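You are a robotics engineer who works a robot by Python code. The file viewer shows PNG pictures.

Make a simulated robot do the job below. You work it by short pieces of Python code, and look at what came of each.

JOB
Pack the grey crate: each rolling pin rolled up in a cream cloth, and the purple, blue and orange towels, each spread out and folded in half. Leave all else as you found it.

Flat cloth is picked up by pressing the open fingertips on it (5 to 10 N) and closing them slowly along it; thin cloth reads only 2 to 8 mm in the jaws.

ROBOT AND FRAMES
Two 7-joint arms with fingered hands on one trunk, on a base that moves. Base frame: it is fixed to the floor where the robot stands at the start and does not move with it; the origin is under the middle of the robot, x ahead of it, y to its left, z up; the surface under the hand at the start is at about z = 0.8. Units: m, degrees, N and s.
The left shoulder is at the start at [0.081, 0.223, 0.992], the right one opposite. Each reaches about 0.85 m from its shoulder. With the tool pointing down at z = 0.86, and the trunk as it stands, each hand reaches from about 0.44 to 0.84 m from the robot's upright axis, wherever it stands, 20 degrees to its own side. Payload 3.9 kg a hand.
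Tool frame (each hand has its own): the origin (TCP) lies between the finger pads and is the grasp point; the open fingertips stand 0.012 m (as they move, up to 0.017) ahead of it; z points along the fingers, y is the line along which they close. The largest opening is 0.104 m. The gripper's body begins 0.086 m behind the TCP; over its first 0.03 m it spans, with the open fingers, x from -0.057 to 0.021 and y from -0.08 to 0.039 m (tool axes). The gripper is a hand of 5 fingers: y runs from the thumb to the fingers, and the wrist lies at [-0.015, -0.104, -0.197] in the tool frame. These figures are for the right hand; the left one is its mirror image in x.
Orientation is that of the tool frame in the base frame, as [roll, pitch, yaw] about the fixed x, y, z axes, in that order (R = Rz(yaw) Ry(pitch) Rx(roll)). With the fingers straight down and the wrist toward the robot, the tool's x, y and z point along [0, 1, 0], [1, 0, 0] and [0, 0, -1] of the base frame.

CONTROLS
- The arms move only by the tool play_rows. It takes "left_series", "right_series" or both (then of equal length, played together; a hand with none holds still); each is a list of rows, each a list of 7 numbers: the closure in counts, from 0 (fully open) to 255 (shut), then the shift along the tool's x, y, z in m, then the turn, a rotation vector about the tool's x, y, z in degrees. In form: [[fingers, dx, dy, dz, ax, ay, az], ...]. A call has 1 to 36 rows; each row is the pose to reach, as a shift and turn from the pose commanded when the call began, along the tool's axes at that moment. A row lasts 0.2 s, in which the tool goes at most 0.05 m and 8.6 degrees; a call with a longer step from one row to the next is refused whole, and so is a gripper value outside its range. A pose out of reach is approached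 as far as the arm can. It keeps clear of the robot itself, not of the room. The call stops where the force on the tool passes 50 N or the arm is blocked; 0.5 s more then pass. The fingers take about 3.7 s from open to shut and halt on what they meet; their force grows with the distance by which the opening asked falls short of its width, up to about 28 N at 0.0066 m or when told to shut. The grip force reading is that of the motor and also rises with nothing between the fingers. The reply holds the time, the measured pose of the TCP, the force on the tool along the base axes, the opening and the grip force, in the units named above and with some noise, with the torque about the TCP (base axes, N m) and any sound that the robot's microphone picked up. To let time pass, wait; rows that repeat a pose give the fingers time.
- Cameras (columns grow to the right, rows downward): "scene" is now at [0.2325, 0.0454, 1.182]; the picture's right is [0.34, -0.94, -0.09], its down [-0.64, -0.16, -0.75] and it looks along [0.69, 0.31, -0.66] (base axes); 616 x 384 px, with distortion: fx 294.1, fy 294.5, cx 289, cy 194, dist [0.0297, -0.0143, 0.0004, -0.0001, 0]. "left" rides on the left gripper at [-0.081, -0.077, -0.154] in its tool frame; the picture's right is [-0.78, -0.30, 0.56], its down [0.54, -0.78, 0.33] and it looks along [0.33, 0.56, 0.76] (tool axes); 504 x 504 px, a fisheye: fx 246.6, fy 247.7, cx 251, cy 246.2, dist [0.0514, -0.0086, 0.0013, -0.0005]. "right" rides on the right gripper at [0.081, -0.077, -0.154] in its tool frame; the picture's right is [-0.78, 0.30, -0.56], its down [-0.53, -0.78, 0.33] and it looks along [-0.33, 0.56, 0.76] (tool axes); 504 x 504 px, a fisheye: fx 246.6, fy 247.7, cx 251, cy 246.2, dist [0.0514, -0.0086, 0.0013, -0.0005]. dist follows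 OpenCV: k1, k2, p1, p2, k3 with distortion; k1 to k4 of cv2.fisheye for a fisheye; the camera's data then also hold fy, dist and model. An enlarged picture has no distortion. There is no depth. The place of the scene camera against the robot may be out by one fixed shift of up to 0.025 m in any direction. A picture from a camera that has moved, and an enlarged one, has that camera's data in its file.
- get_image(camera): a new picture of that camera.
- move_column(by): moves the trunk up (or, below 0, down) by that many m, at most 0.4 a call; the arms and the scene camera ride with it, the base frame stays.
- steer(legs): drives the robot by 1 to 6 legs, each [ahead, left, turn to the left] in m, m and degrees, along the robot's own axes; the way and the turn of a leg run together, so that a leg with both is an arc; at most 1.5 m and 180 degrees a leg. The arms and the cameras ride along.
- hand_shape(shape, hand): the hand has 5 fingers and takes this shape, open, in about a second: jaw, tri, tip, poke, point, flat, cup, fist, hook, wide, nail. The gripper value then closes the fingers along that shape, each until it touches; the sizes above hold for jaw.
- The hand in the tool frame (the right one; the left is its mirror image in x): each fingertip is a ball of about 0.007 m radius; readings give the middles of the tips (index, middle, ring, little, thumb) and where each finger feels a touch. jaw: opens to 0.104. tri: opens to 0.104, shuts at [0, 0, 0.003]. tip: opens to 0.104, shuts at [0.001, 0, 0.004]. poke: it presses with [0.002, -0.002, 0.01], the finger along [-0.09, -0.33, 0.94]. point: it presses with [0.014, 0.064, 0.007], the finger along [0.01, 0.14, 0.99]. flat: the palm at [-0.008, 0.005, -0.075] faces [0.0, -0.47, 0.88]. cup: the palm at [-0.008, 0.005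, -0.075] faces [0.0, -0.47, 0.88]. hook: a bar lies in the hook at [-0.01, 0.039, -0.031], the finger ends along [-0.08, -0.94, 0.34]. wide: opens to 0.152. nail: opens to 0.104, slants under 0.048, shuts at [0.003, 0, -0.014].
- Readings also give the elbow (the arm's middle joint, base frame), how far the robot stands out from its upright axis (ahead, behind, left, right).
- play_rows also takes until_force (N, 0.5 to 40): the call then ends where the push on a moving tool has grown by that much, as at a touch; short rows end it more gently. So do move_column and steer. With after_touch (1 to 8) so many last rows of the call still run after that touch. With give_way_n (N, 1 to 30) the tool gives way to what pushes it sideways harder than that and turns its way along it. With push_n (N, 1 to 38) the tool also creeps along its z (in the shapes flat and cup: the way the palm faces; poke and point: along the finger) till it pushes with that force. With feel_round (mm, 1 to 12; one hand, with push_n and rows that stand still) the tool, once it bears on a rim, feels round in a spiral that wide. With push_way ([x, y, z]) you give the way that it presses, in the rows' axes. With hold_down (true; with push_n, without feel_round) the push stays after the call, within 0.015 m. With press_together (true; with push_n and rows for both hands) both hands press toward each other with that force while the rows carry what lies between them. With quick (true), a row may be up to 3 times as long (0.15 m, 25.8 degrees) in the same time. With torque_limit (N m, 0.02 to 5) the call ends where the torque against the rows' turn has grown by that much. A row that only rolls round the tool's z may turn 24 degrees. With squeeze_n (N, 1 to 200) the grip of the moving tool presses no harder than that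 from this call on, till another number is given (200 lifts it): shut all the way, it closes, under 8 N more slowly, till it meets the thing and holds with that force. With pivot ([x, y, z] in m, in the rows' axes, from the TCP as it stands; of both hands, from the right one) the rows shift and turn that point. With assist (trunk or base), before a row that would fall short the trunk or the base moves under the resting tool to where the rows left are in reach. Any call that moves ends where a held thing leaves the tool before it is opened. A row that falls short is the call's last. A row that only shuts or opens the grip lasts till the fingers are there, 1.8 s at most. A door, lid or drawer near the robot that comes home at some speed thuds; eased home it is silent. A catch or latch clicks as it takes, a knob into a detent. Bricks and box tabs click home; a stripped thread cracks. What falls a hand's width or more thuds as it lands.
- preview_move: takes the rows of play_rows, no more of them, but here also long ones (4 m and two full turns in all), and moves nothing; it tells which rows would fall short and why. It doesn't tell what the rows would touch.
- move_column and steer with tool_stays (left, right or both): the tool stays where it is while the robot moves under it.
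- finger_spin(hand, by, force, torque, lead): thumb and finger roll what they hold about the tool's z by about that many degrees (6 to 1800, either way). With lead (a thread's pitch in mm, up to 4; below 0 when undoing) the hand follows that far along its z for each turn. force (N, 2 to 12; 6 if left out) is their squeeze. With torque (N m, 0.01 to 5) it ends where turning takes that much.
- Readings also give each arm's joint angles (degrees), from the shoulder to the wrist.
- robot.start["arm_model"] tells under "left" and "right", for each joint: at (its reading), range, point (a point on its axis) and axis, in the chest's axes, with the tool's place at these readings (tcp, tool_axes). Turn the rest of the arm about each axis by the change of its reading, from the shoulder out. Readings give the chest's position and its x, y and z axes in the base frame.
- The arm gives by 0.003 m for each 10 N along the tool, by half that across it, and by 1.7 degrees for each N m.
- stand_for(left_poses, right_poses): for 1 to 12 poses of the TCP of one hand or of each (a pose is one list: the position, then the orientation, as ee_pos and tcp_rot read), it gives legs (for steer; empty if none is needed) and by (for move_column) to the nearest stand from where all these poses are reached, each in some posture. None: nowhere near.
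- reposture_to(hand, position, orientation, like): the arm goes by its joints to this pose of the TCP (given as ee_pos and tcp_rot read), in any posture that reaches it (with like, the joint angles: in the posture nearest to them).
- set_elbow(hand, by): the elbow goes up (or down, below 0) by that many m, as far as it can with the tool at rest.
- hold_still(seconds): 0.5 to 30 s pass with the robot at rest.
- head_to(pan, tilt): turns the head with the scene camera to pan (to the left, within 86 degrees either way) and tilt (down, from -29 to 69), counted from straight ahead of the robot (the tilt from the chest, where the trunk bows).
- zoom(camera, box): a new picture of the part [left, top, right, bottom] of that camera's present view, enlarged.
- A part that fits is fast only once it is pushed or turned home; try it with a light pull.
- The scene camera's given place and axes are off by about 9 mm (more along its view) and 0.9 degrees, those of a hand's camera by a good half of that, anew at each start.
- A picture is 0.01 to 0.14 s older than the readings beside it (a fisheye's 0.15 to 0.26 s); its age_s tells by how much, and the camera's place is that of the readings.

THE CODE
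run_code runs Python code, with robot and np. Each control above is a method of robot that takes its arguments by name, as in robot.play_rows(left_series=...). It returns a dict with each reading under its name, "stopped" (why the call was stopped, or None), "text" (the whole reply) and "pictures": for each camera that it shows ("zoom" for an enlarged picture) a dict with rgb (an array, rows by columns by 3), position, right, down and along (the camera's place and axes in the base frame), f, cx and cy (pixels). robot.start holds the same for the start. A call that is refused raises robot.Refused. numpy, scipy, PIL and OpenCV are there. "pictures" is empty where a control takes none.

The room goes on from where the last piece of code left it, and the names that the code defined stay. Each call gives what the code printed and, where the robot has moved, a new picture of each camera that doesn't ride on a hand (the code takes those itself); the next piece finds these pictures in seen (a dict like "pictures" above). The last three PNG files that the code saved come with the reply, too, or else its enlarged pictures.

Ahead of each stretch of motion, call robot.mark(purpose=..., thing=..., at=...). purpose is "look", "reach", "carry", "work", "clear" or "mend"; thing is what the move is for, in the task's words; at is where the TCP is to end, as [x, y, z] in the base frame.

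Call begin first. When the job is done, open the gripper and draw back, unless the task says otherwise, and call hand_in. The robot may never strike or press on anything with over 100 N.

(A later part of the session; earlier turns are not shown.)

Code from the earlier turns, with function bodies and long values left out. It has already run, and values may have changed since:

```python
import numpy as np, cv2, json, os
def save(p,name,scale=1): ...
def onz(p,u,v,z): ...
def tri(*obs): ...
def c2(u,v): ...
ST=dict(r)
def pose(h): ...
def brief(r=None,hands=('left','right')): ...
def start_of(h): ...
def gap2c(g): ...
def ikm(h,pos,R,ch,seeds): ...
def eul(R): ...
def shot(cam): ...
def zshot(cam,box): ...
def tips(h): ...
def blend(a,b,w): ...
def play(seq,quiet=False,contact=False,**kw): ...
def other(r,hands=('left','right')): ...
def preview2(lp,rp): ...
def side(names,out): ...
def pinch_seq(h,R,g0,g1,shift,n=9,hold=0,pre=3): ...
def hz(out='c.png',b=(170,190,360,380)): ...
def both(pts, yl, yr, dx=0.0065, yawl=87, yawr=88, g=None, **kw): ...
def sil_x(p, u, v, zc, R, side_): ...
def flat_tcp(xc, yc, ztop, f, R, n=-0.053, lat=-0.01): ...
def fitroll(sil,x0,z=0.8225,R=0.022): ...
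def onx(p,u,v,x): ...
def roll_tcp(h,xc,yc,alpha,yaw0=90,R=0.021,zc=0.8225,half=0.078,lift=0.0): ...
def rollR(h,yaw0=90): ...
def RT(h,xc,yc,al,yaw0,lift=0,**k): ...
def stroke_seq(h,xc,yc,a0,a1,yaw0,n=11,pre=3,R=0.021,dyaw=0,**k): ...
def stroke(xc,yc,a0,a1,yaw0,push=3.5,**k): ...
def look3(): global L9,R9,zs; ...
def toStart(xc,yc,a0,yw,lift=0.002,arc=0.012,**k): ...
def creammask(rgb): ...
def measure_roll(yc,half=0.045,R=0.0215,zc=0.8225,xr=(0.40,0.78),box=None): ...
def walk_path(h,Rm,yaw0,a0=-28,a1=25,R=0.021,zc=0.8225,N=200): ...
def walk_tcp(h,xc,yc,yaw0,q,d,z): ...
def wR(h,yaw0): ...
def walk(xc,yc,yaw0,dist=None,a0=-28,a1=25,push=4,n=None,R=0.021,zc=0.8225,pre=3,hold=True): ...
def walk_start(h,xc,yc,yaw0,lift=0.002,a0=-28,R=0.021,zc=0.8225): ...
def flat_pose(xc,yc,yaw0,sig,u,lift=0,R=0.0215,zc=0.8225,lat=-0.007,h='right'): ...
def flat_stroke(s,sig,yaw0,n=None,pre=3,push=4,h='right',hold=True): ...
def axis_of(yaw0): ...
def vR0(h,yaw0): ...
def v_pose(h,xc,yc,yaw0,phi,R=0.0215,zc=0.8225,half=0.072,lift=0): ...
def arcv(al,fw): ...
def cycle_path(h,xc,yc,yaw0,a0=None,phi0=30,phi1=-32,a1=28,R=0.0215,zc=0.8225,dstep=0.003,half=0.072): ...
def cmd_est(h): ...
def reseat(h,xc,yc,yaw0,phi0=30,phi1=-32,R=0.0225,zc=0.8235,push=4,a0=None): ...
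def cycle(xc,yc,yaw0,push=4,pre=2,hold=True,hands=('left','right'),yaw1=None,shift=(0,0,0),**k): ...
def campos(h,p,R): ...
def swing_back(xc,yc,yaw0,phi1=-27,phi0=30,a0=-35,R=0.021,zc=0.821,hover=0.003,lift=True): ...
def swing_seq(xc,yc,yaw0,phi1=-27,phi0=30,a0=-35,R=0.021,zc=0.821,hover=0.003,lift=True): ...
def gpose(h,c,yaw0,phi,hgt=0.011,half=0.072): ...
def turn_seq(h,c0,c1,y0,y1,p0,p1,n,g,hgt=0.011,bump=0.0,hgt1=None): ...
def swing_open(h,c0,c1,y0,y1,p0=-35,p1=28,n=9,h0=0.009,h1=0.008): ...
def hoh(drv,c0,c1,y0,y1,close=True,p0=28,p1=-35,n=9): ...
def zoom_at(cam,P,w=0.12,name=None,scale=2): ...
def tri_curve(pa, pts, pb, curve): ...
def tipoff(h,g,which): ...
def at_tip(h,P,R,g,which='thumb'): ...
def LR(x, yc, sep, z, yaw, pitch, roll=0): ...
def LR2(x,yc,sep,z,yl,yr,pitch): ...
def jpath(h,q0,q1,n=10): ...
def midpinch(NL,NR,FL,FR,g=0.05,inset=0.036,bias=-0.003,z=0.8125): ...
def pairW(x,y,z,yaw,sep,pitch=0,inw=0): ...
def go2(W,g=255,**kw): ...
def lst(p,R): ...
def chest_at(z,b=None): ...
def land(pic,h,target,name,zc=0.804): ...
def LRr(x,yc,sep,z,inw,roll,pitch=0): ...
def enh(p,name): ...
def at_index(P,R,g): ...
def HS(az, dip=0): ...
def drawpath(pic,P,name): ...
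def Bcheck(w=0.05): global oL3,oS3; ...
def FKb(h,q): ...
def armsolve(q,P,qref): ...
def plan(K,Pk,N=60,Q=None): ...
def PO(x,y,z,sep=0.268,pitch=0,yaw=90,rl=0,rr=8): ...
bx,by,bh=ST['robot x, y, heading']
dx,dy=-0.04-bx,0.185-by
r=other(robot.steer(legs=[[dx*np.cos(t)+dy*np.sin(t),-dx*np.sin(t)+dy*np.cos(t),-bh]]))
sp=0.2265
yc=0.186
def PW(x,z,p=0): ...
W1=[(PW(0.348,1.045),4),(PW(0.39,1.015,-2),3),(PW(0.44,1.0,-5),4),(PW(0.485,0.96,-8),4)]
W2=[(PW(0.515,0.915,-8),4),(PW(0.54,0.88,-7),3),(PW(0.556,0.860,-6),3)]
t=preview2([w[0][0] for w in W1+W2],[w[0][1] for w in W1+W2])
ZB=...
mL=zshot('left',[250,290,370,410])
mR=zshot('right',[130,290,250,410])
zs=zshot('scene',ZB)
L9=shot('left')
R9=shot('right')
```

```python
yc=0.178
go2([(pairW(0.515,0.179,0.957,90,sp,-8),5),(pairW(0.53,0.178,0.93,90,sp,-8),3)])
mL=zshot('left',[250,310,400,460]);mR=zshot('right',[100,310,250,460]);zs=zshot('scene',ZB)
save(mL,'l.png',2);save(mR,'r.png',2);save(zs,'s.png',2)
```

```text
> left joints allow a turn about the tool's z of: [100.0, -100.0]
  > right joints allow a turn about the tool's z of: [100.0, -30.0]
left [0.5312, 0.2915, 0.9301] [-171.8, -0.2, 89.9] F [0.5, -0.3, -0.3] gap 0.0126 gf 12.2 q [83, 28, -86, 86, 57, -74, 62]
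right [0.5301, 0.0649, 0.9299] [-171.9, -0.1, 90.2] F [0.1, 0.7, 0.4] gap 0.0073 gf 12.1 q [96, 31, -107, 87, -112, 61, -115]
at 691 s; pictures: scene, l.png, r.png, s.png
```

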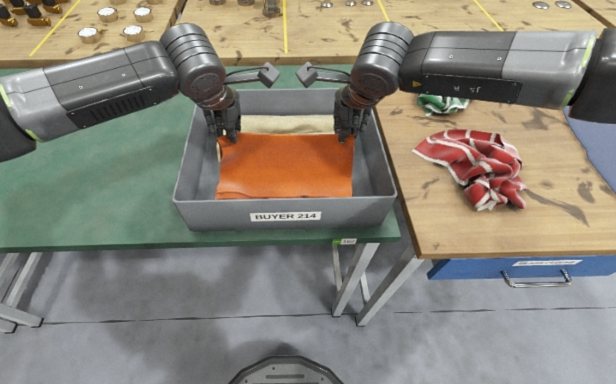

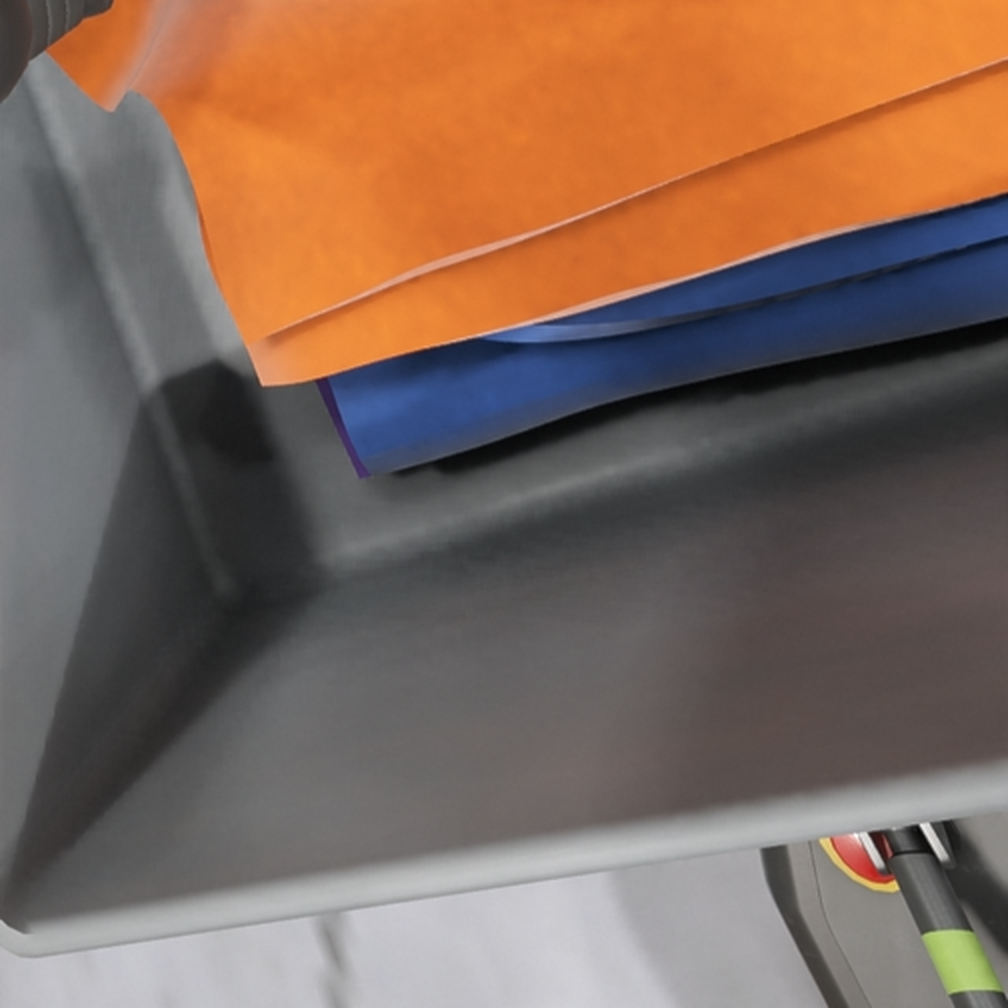

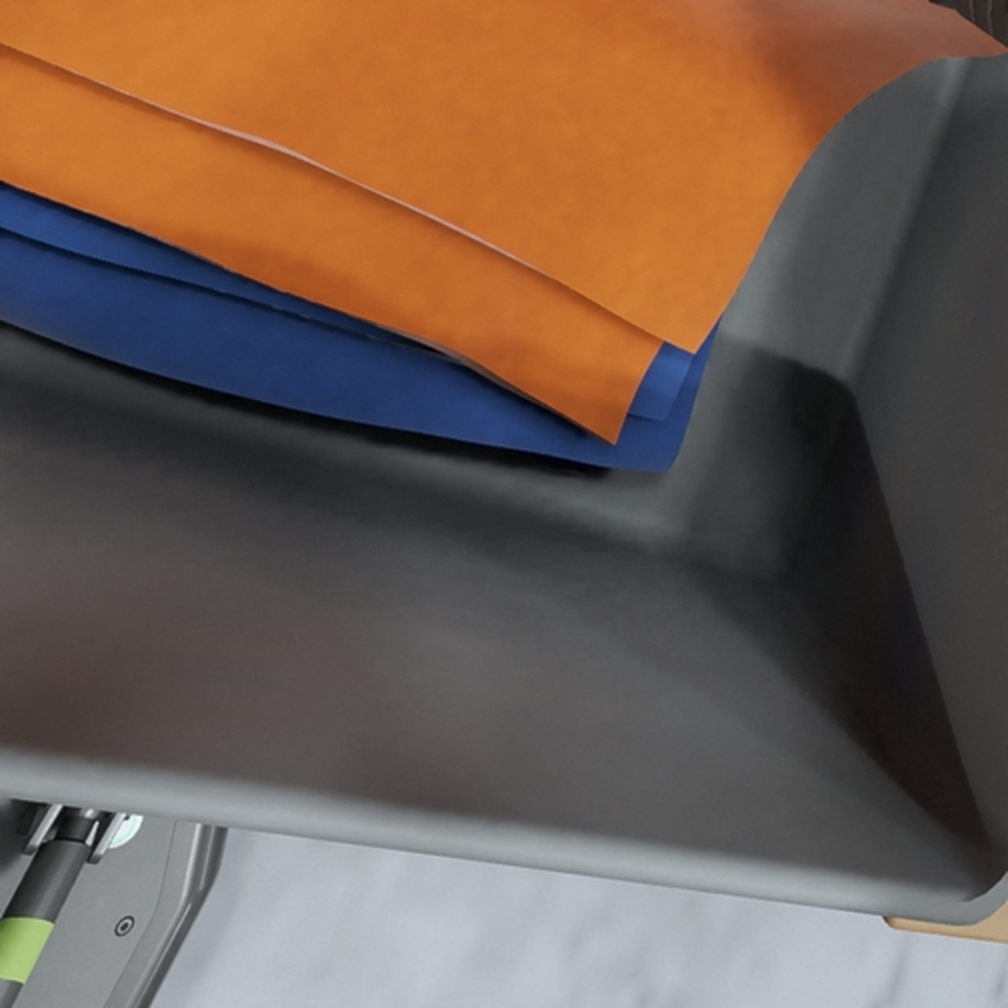

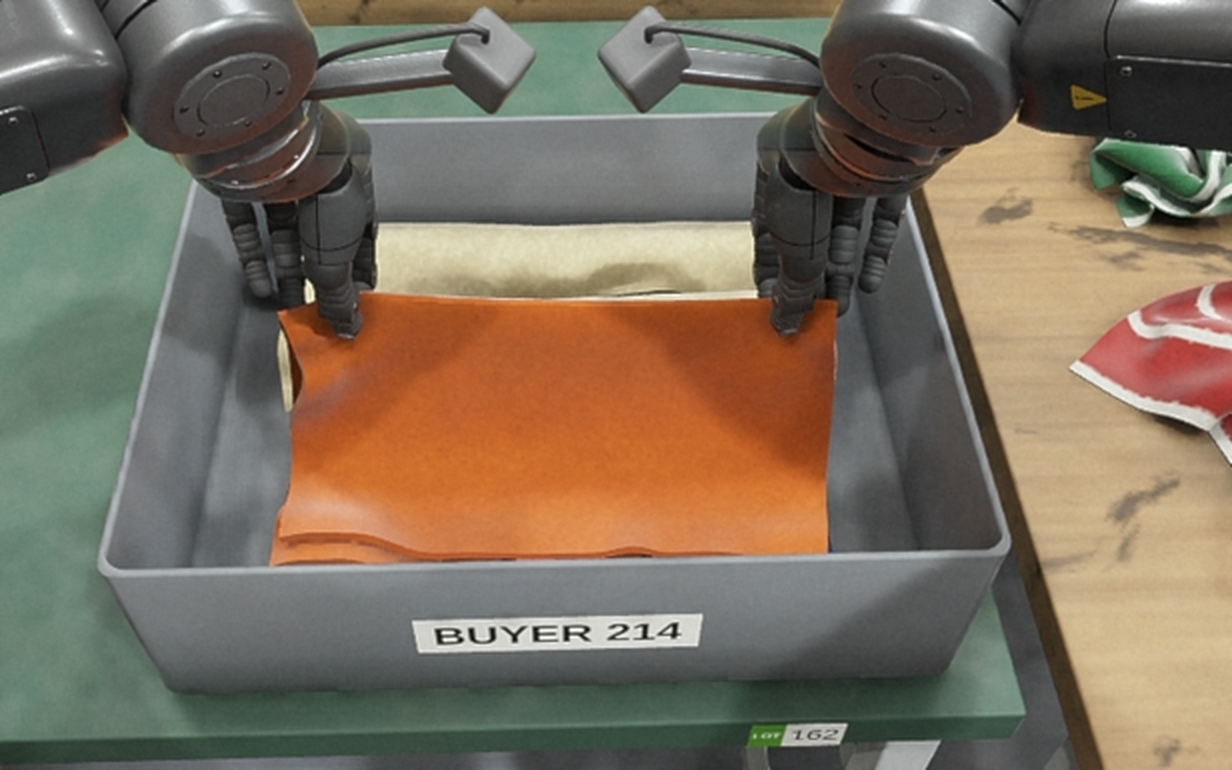

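```python
for z in (0.845,): print('L top/bot',onz(mL,*c2(255,345),z+0.01),onz(mL,*c2(263,385),z+0.005),'R top/bot',onz(mR,*c2(695,353),z),onz(mR,*c2(615,443),z-0.004),'mid',onz(mL,*c2(1000,62),z),onz(mL,*c2(1000,195),z-0.004))
W=[(pairW(0.548,0.178,0.895,90,sp,-8),3),(pairW(0.560,0.178,0.872,90,sp,-7),3),(pairW(0.566,0.178,0.861,90,sp,-6),2)]
go2(W)
look3()
```

```text
L top/bot [0.44818028 0.32725737 0.855     ] [0.43966037 0.33171628 0.85      ] R top/bot [0.43854862 0.0426267  0.845     ] [0.41719546 0.04986396 0.841     ] mid [0.44693295 0.17030342 0.845     ] [0.42729974 0.1833817  0.841     ]
  > left joints allow a turn about the tool's z of: [80.0, -70.0]
  > right joints allow a turn about the tool's z of: [80.0, -30.0]
left [0.566, 0.2913, 0.8614] [-173.9, 0.3, 89.8] F [0.6, -0.2, 0.1] gap 0.0129 gf 12.1 q [77, 23, -89, 74, 52, -64, 59]
right [0.5662, 0.0647, 0.8612] [-174.0, 0.0, 89.9] F [0.1, 0.6, 0.5] gap 0.0073 gf 12.0 q [88, 26, -108, 75, -117, 53, -116]
at 694 s; pictures: scene, s.png, l.png, r.png
```

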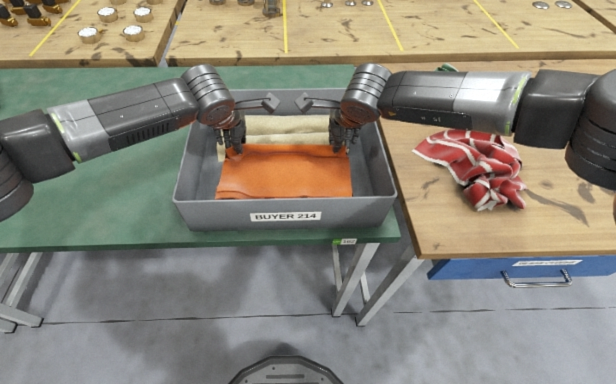

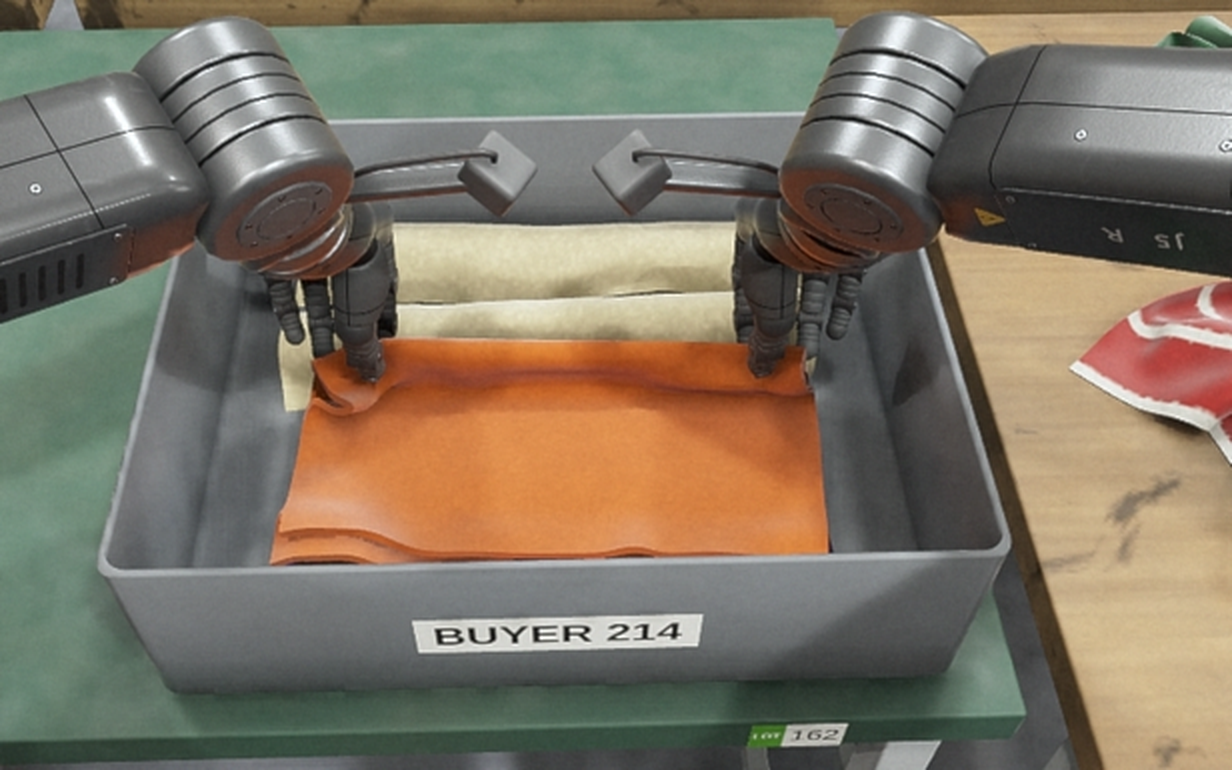

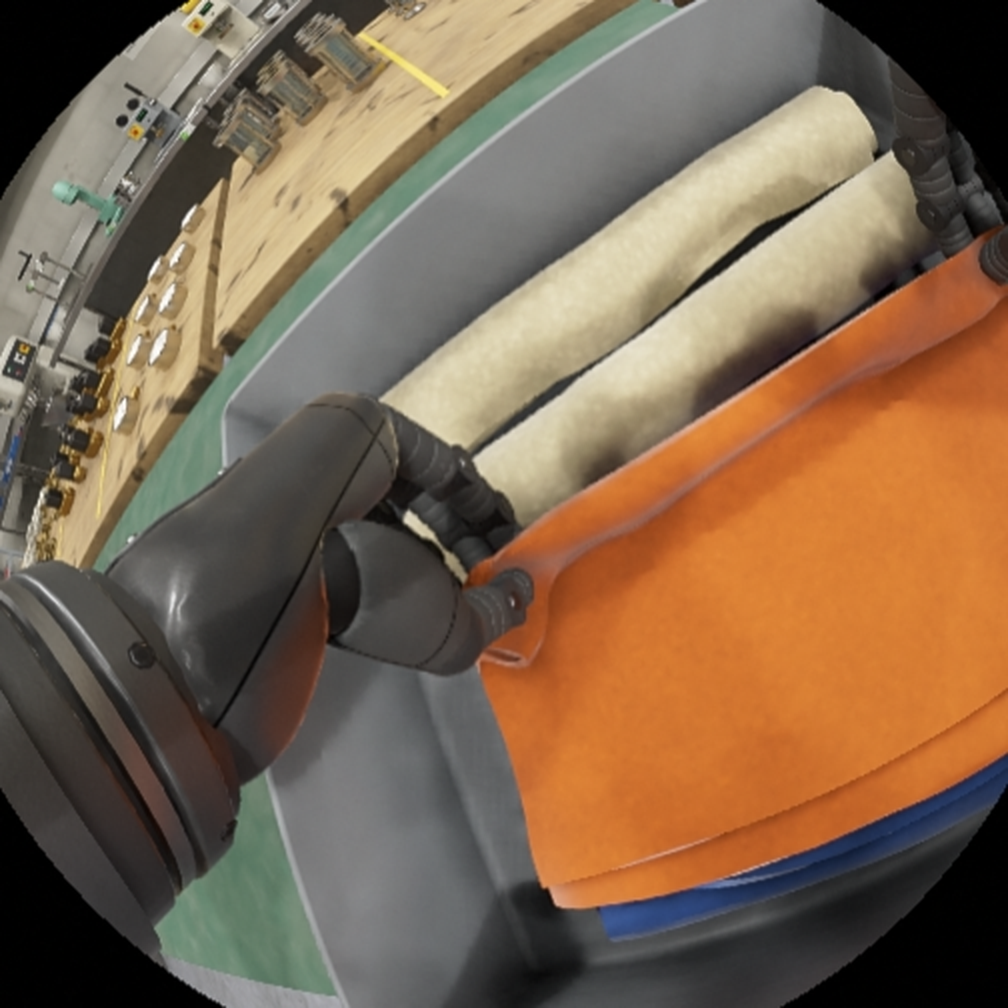

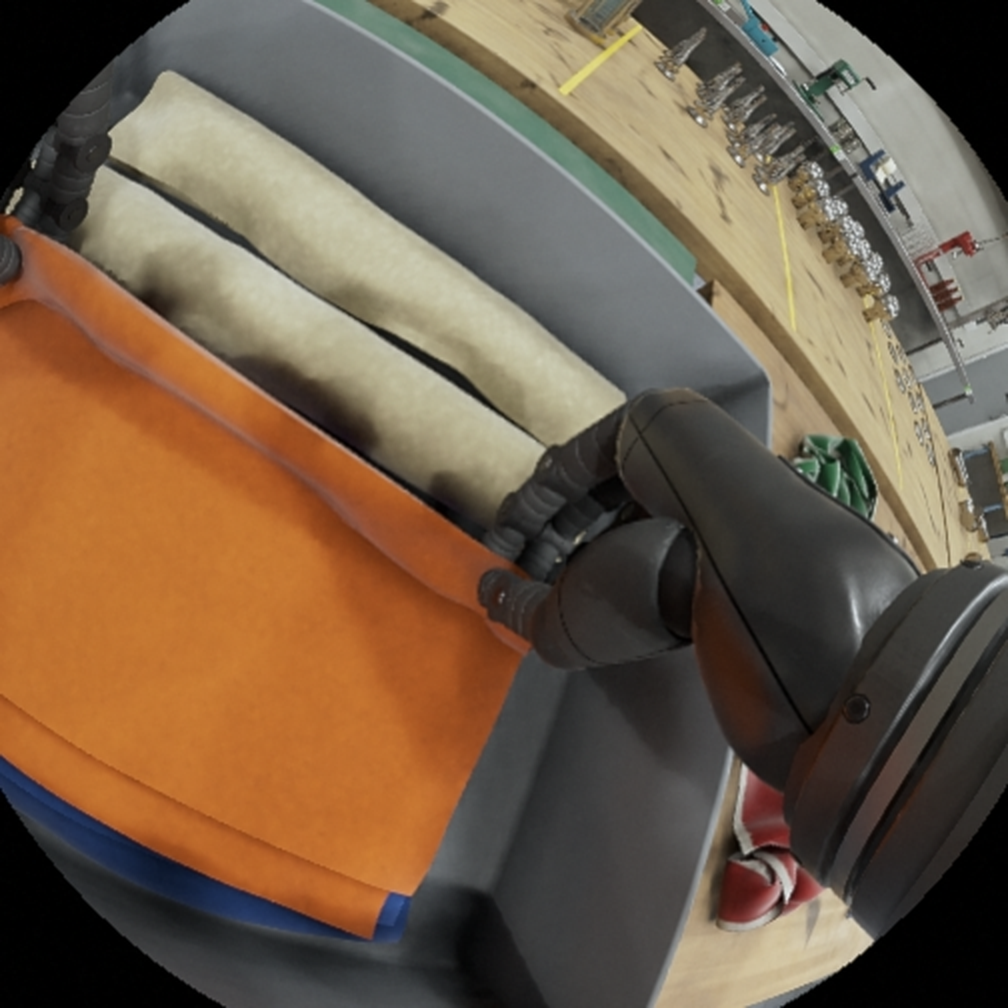

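```python
g3=gap2c(0.03)
go2([(pairW(0.578,0.178,0.864,90,sp,-6),3)],quiet=True)
robot.mark(purpose='clear',thing='folded orange towel in the grey crate',at=[0.58,0.02,1.02])
go2([(pairW(0.579,0.178,0.867,90,sp,-6),4,g3),(pairW(0.587,0.178,0.884,90,sp,-6),3,g3),(pairW(0.60,0.178,0.92,90,sp+0.004,-4),3,g3),(pairW(0.595,0.178,0.98,90,sp+0.03,-2),3,gap2c(0.04)),(pairW(0.56,0.182,1.04,90,sp+0.12,0),4,gap2c(0.055))],g=g3)
ZB=[190,85,400,235];look3()
```

```text
> left joints allow a turn about the tool's z of: [100.0, -110.0]
  > right joints allow a turn about the tool's z of: [110.0, -30.0]
left [0.5591, 0.356, 1.0402] [-179.9, 0.3, 89.7] F [0.6, 0.1, 0.2] gap 0.0532 gf 0.1 q [92, 37, -83, 89, 61, -75, 54]
right [0.56, 0.0086, 1.0406] [-179.8, -0.1, 89.9] F [0.1, -0.1, 0.0] gap 0.0543 gf 0.2 q [106, 38, -104, 88, -108, 63, -124]
at 699 s; pictures: scene, s.png, l.png, r.png
```

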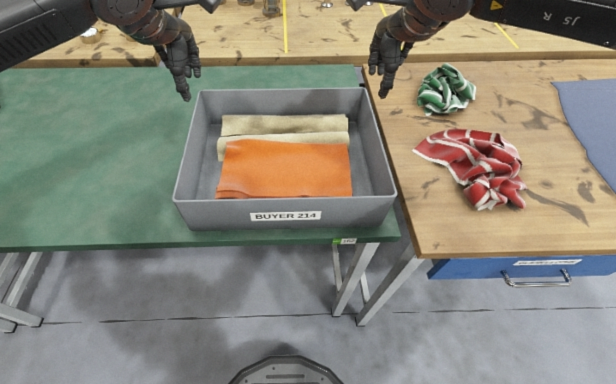

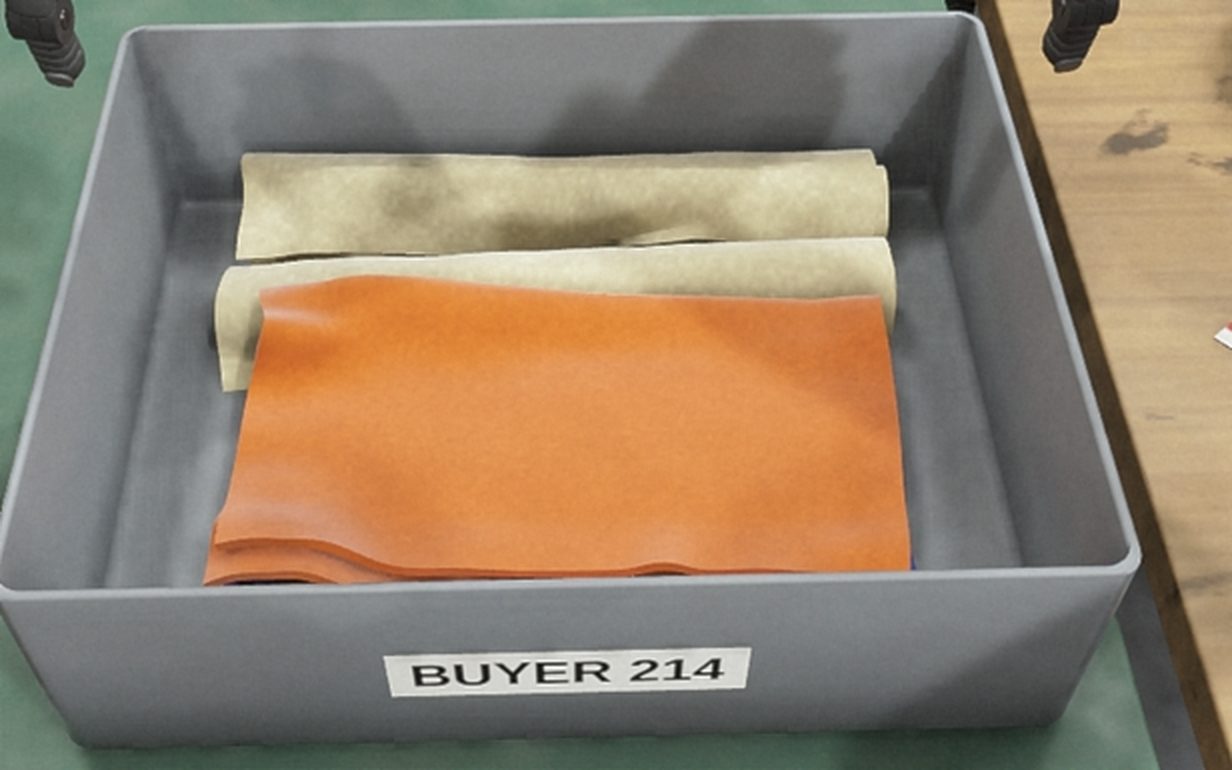

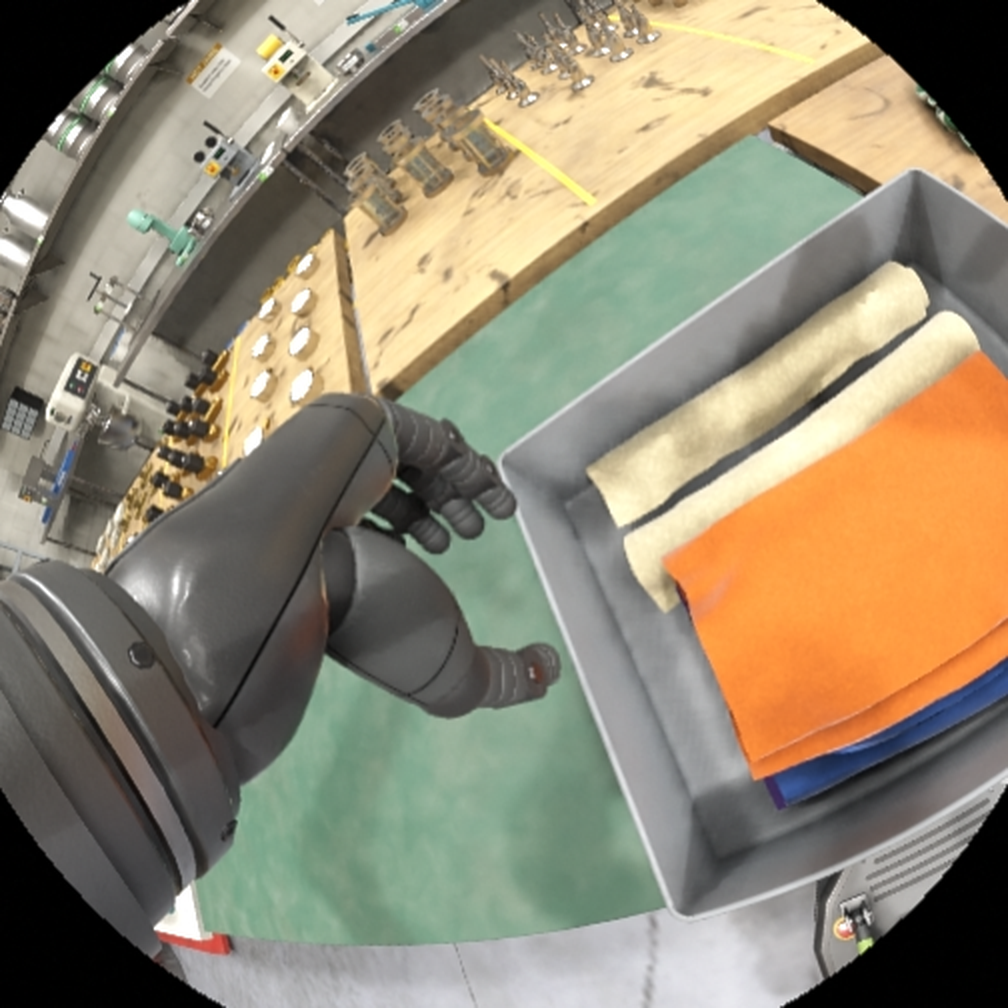

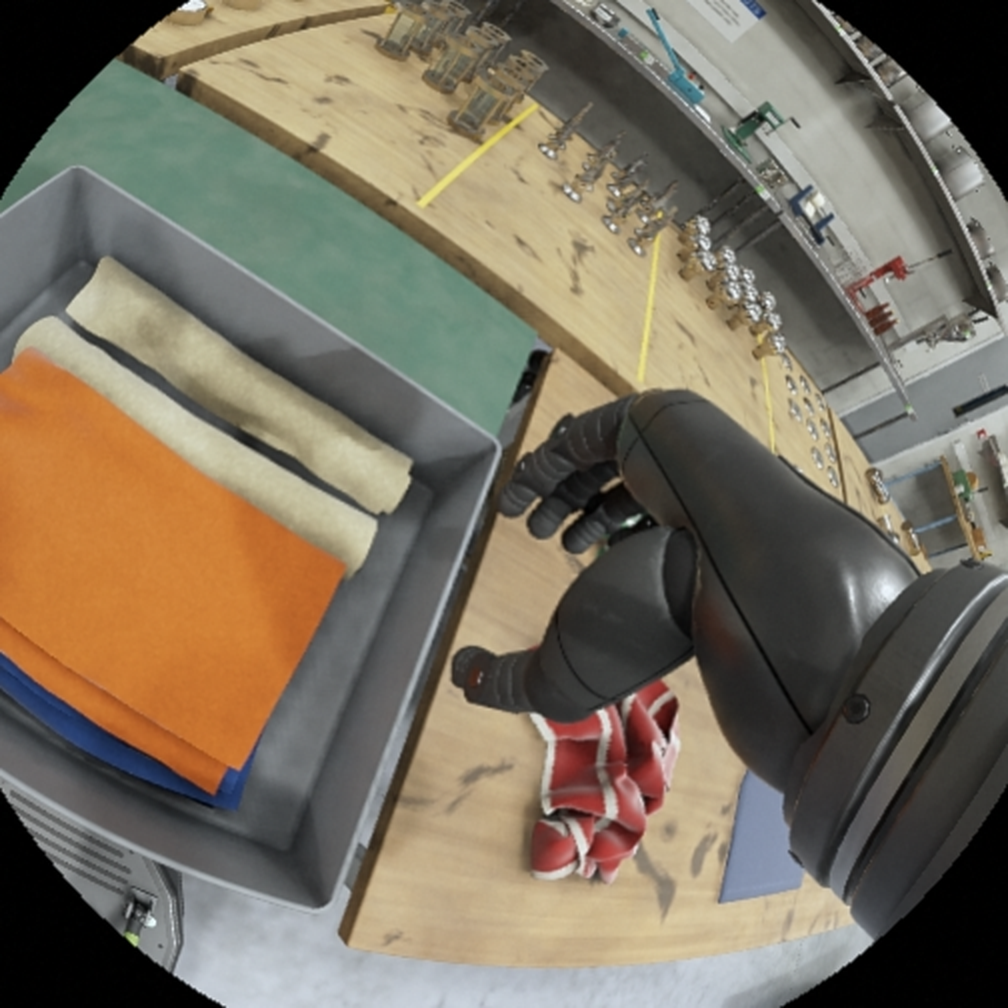

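```python
zo=0.845
pts={'far L':onz(L9,*c2(663,560),0.86),'far R':onz(R9,*c2(346,567),0.85),'top near L':onz(L9,*c2(752,765),0.855),'bot near L':onz(L9,*c2(757,779),0.85),'top near R':onz(R9,*c2(241,769),zo),'bot near R':onz(R9,*c2(216,793),0.84)}
for k,v in pts.items(): print(k,v.round(3))
fL=zshot('left',[290,220,504,434]);fR=zshot('right',[0,220,214,434]);save(fL,'l.png',2);save(fR,'r.png',2)
save(robot.start['pictures']['scene'],'s.png',2)
```

```text
far L [0.601 0.327 0.86 ]
far R [0.6   0.033 0.85 ]
top near L [0.45  0.332 0.855]
bot near L [0.44  0.334 0.85 ]
top near R [0.443 0.04  0.845]
bot near R [0.421 0.048 0.84 ]
at 699 s; pictures: l.png, r.png, s.png
```

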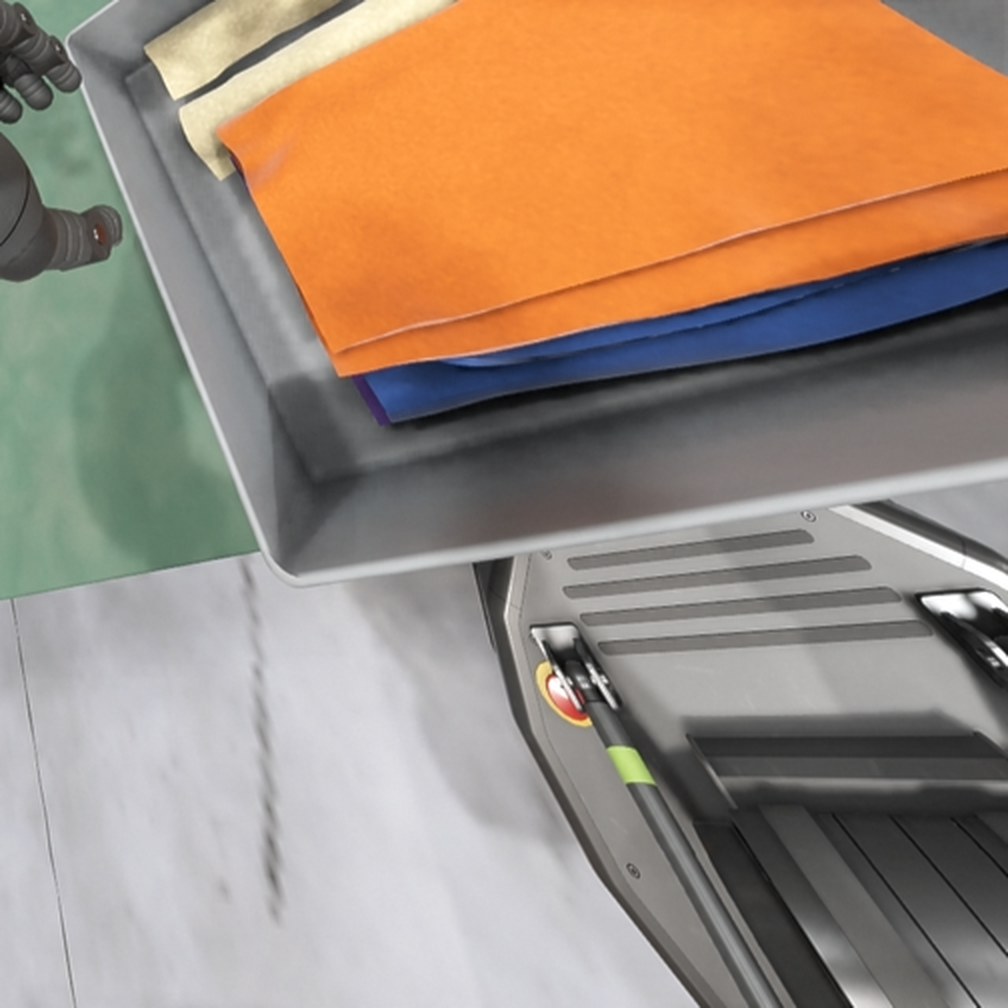

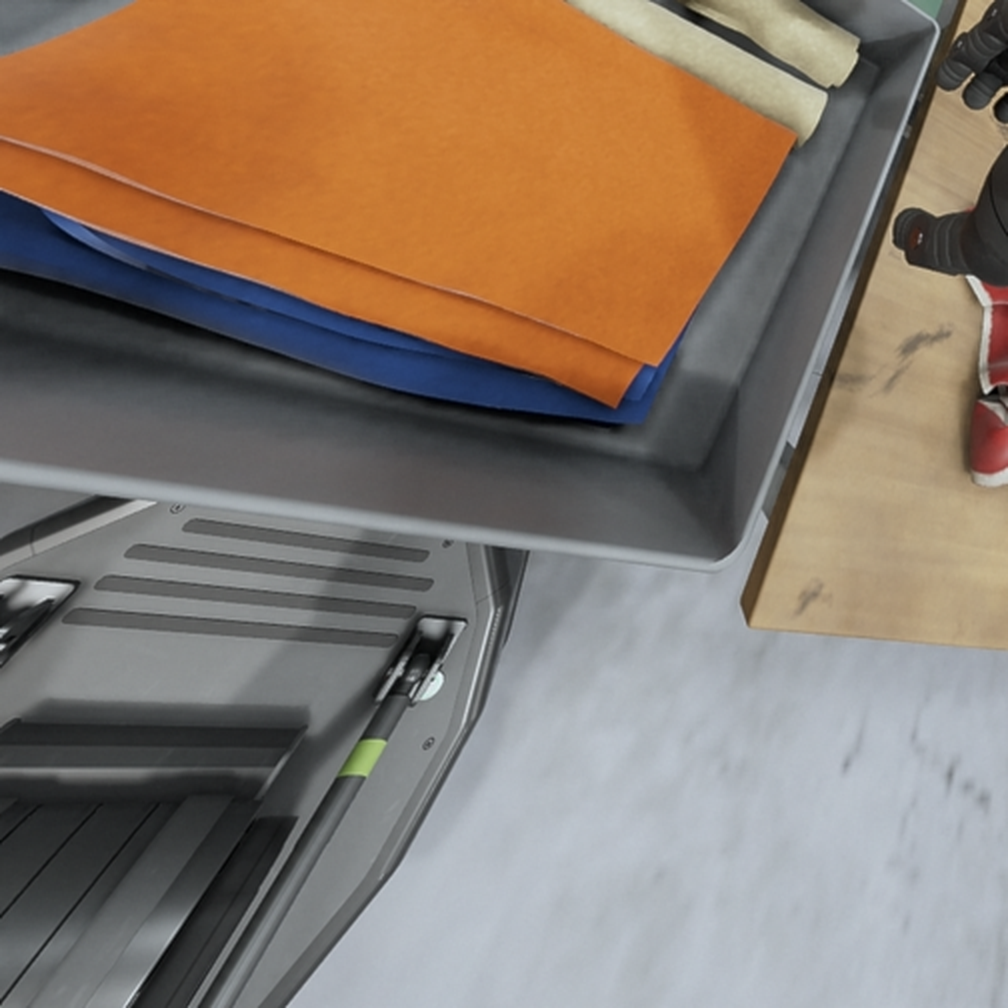

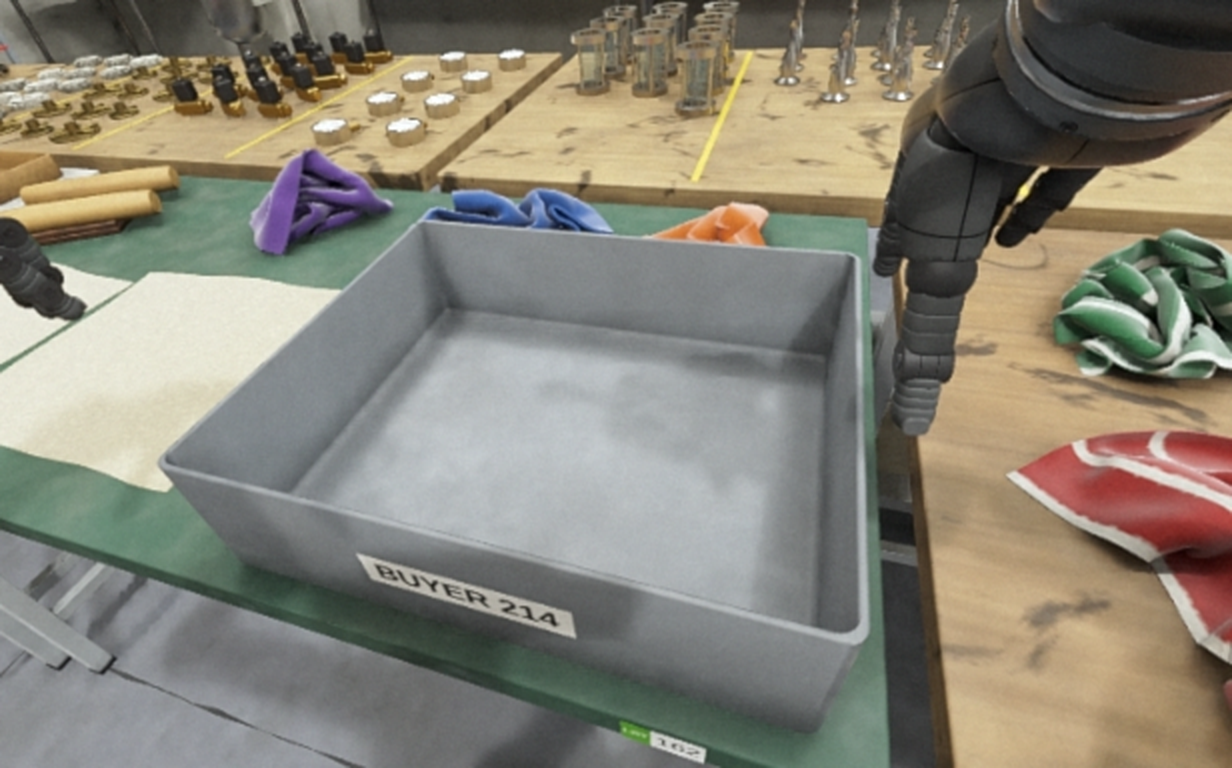

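```python
Wf=pairW(0.38,0.19,1.09,90,0.50,0)
t=preview2([Wf[0]],[Wf[1]]);print(t[:60])
robot.mark(purpose='clear',thing='grey crate',at=[float(v) for v in Wf[1][0]])
go2([(Wf,9,0)],g=0)
ZB=[190,85,400,235];zs=zshot('scene',ZB);save(zs,'s.png',2);save(shot('scene'),'a.png',2)
```

```text
every row is in reach
left fingertips at the last pose, as n
  > left joints allow a turn about the tool's z of: [220.0, -130.0]
  > right joints allow a turn about the tool's z of: [310.0, -30.0]
left [0.38, 0.4393, 1.0901] [179.9, 0.2, 90.3] F [0.5, 0.1, -0.1] gap 0.0991 gf 0.0 q [97, 66, -76, 128, 71, -86, 62]
right [0.3797, -0.0589, 1.0902] [180.0, -0.1, 89.9] F [0.2, 0.3, 0.4] gap 0.1039 gf 0.0 q [119, 68, -101, 128, -106, 76, -118]
at 701 s; pictures: scene, s.png, a.png
```

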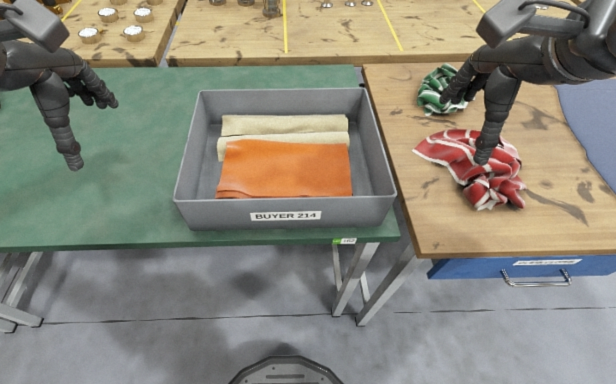

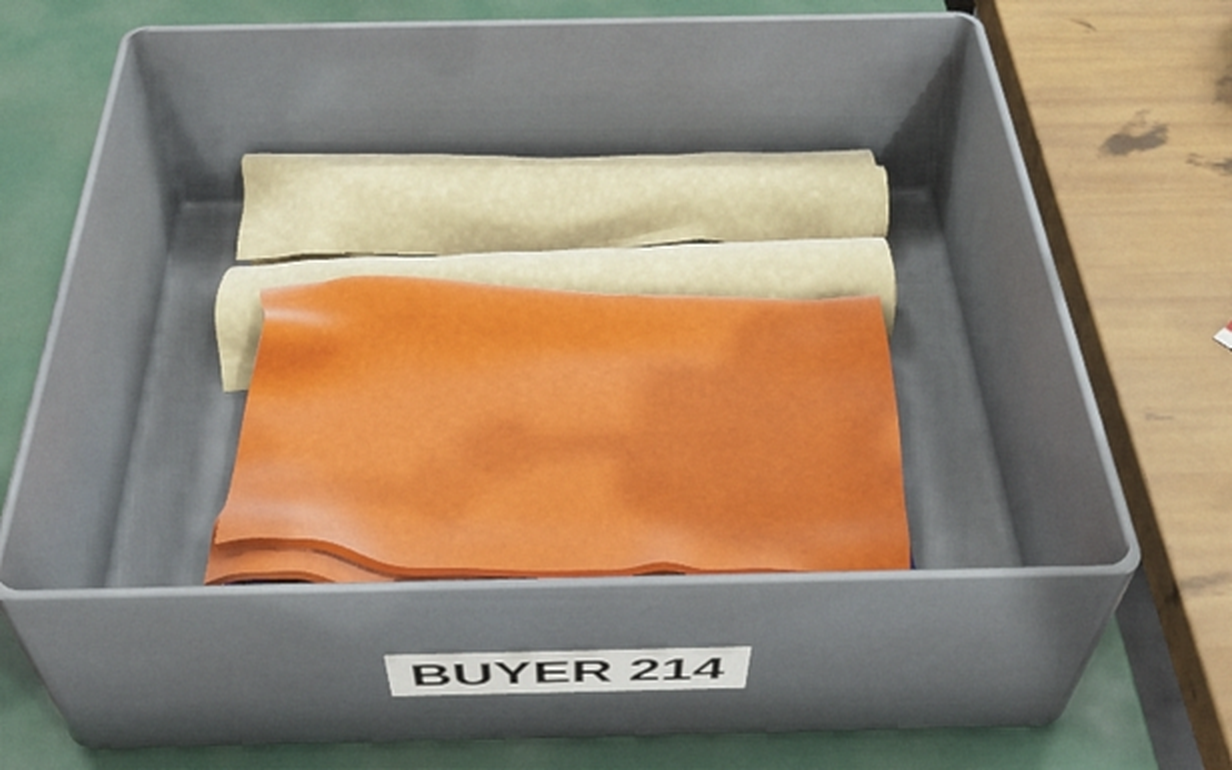

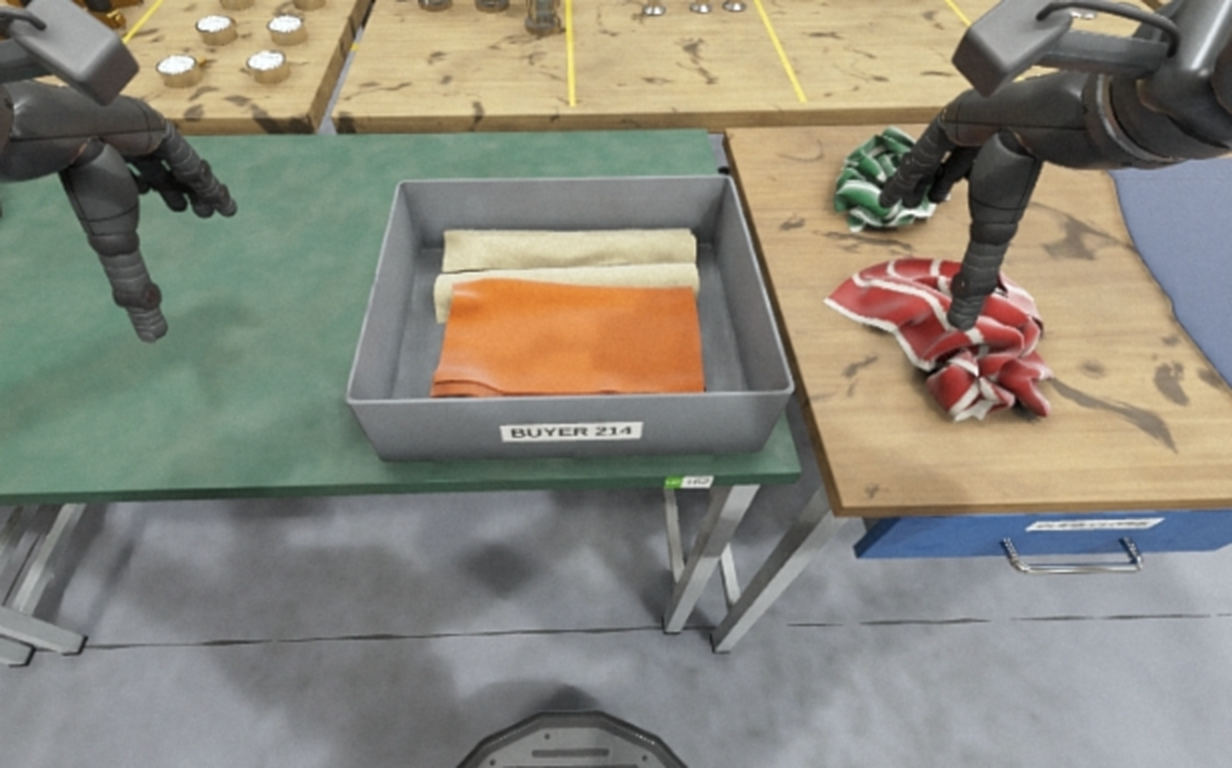

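Request:
hand_in()

```text
Handed in.
```

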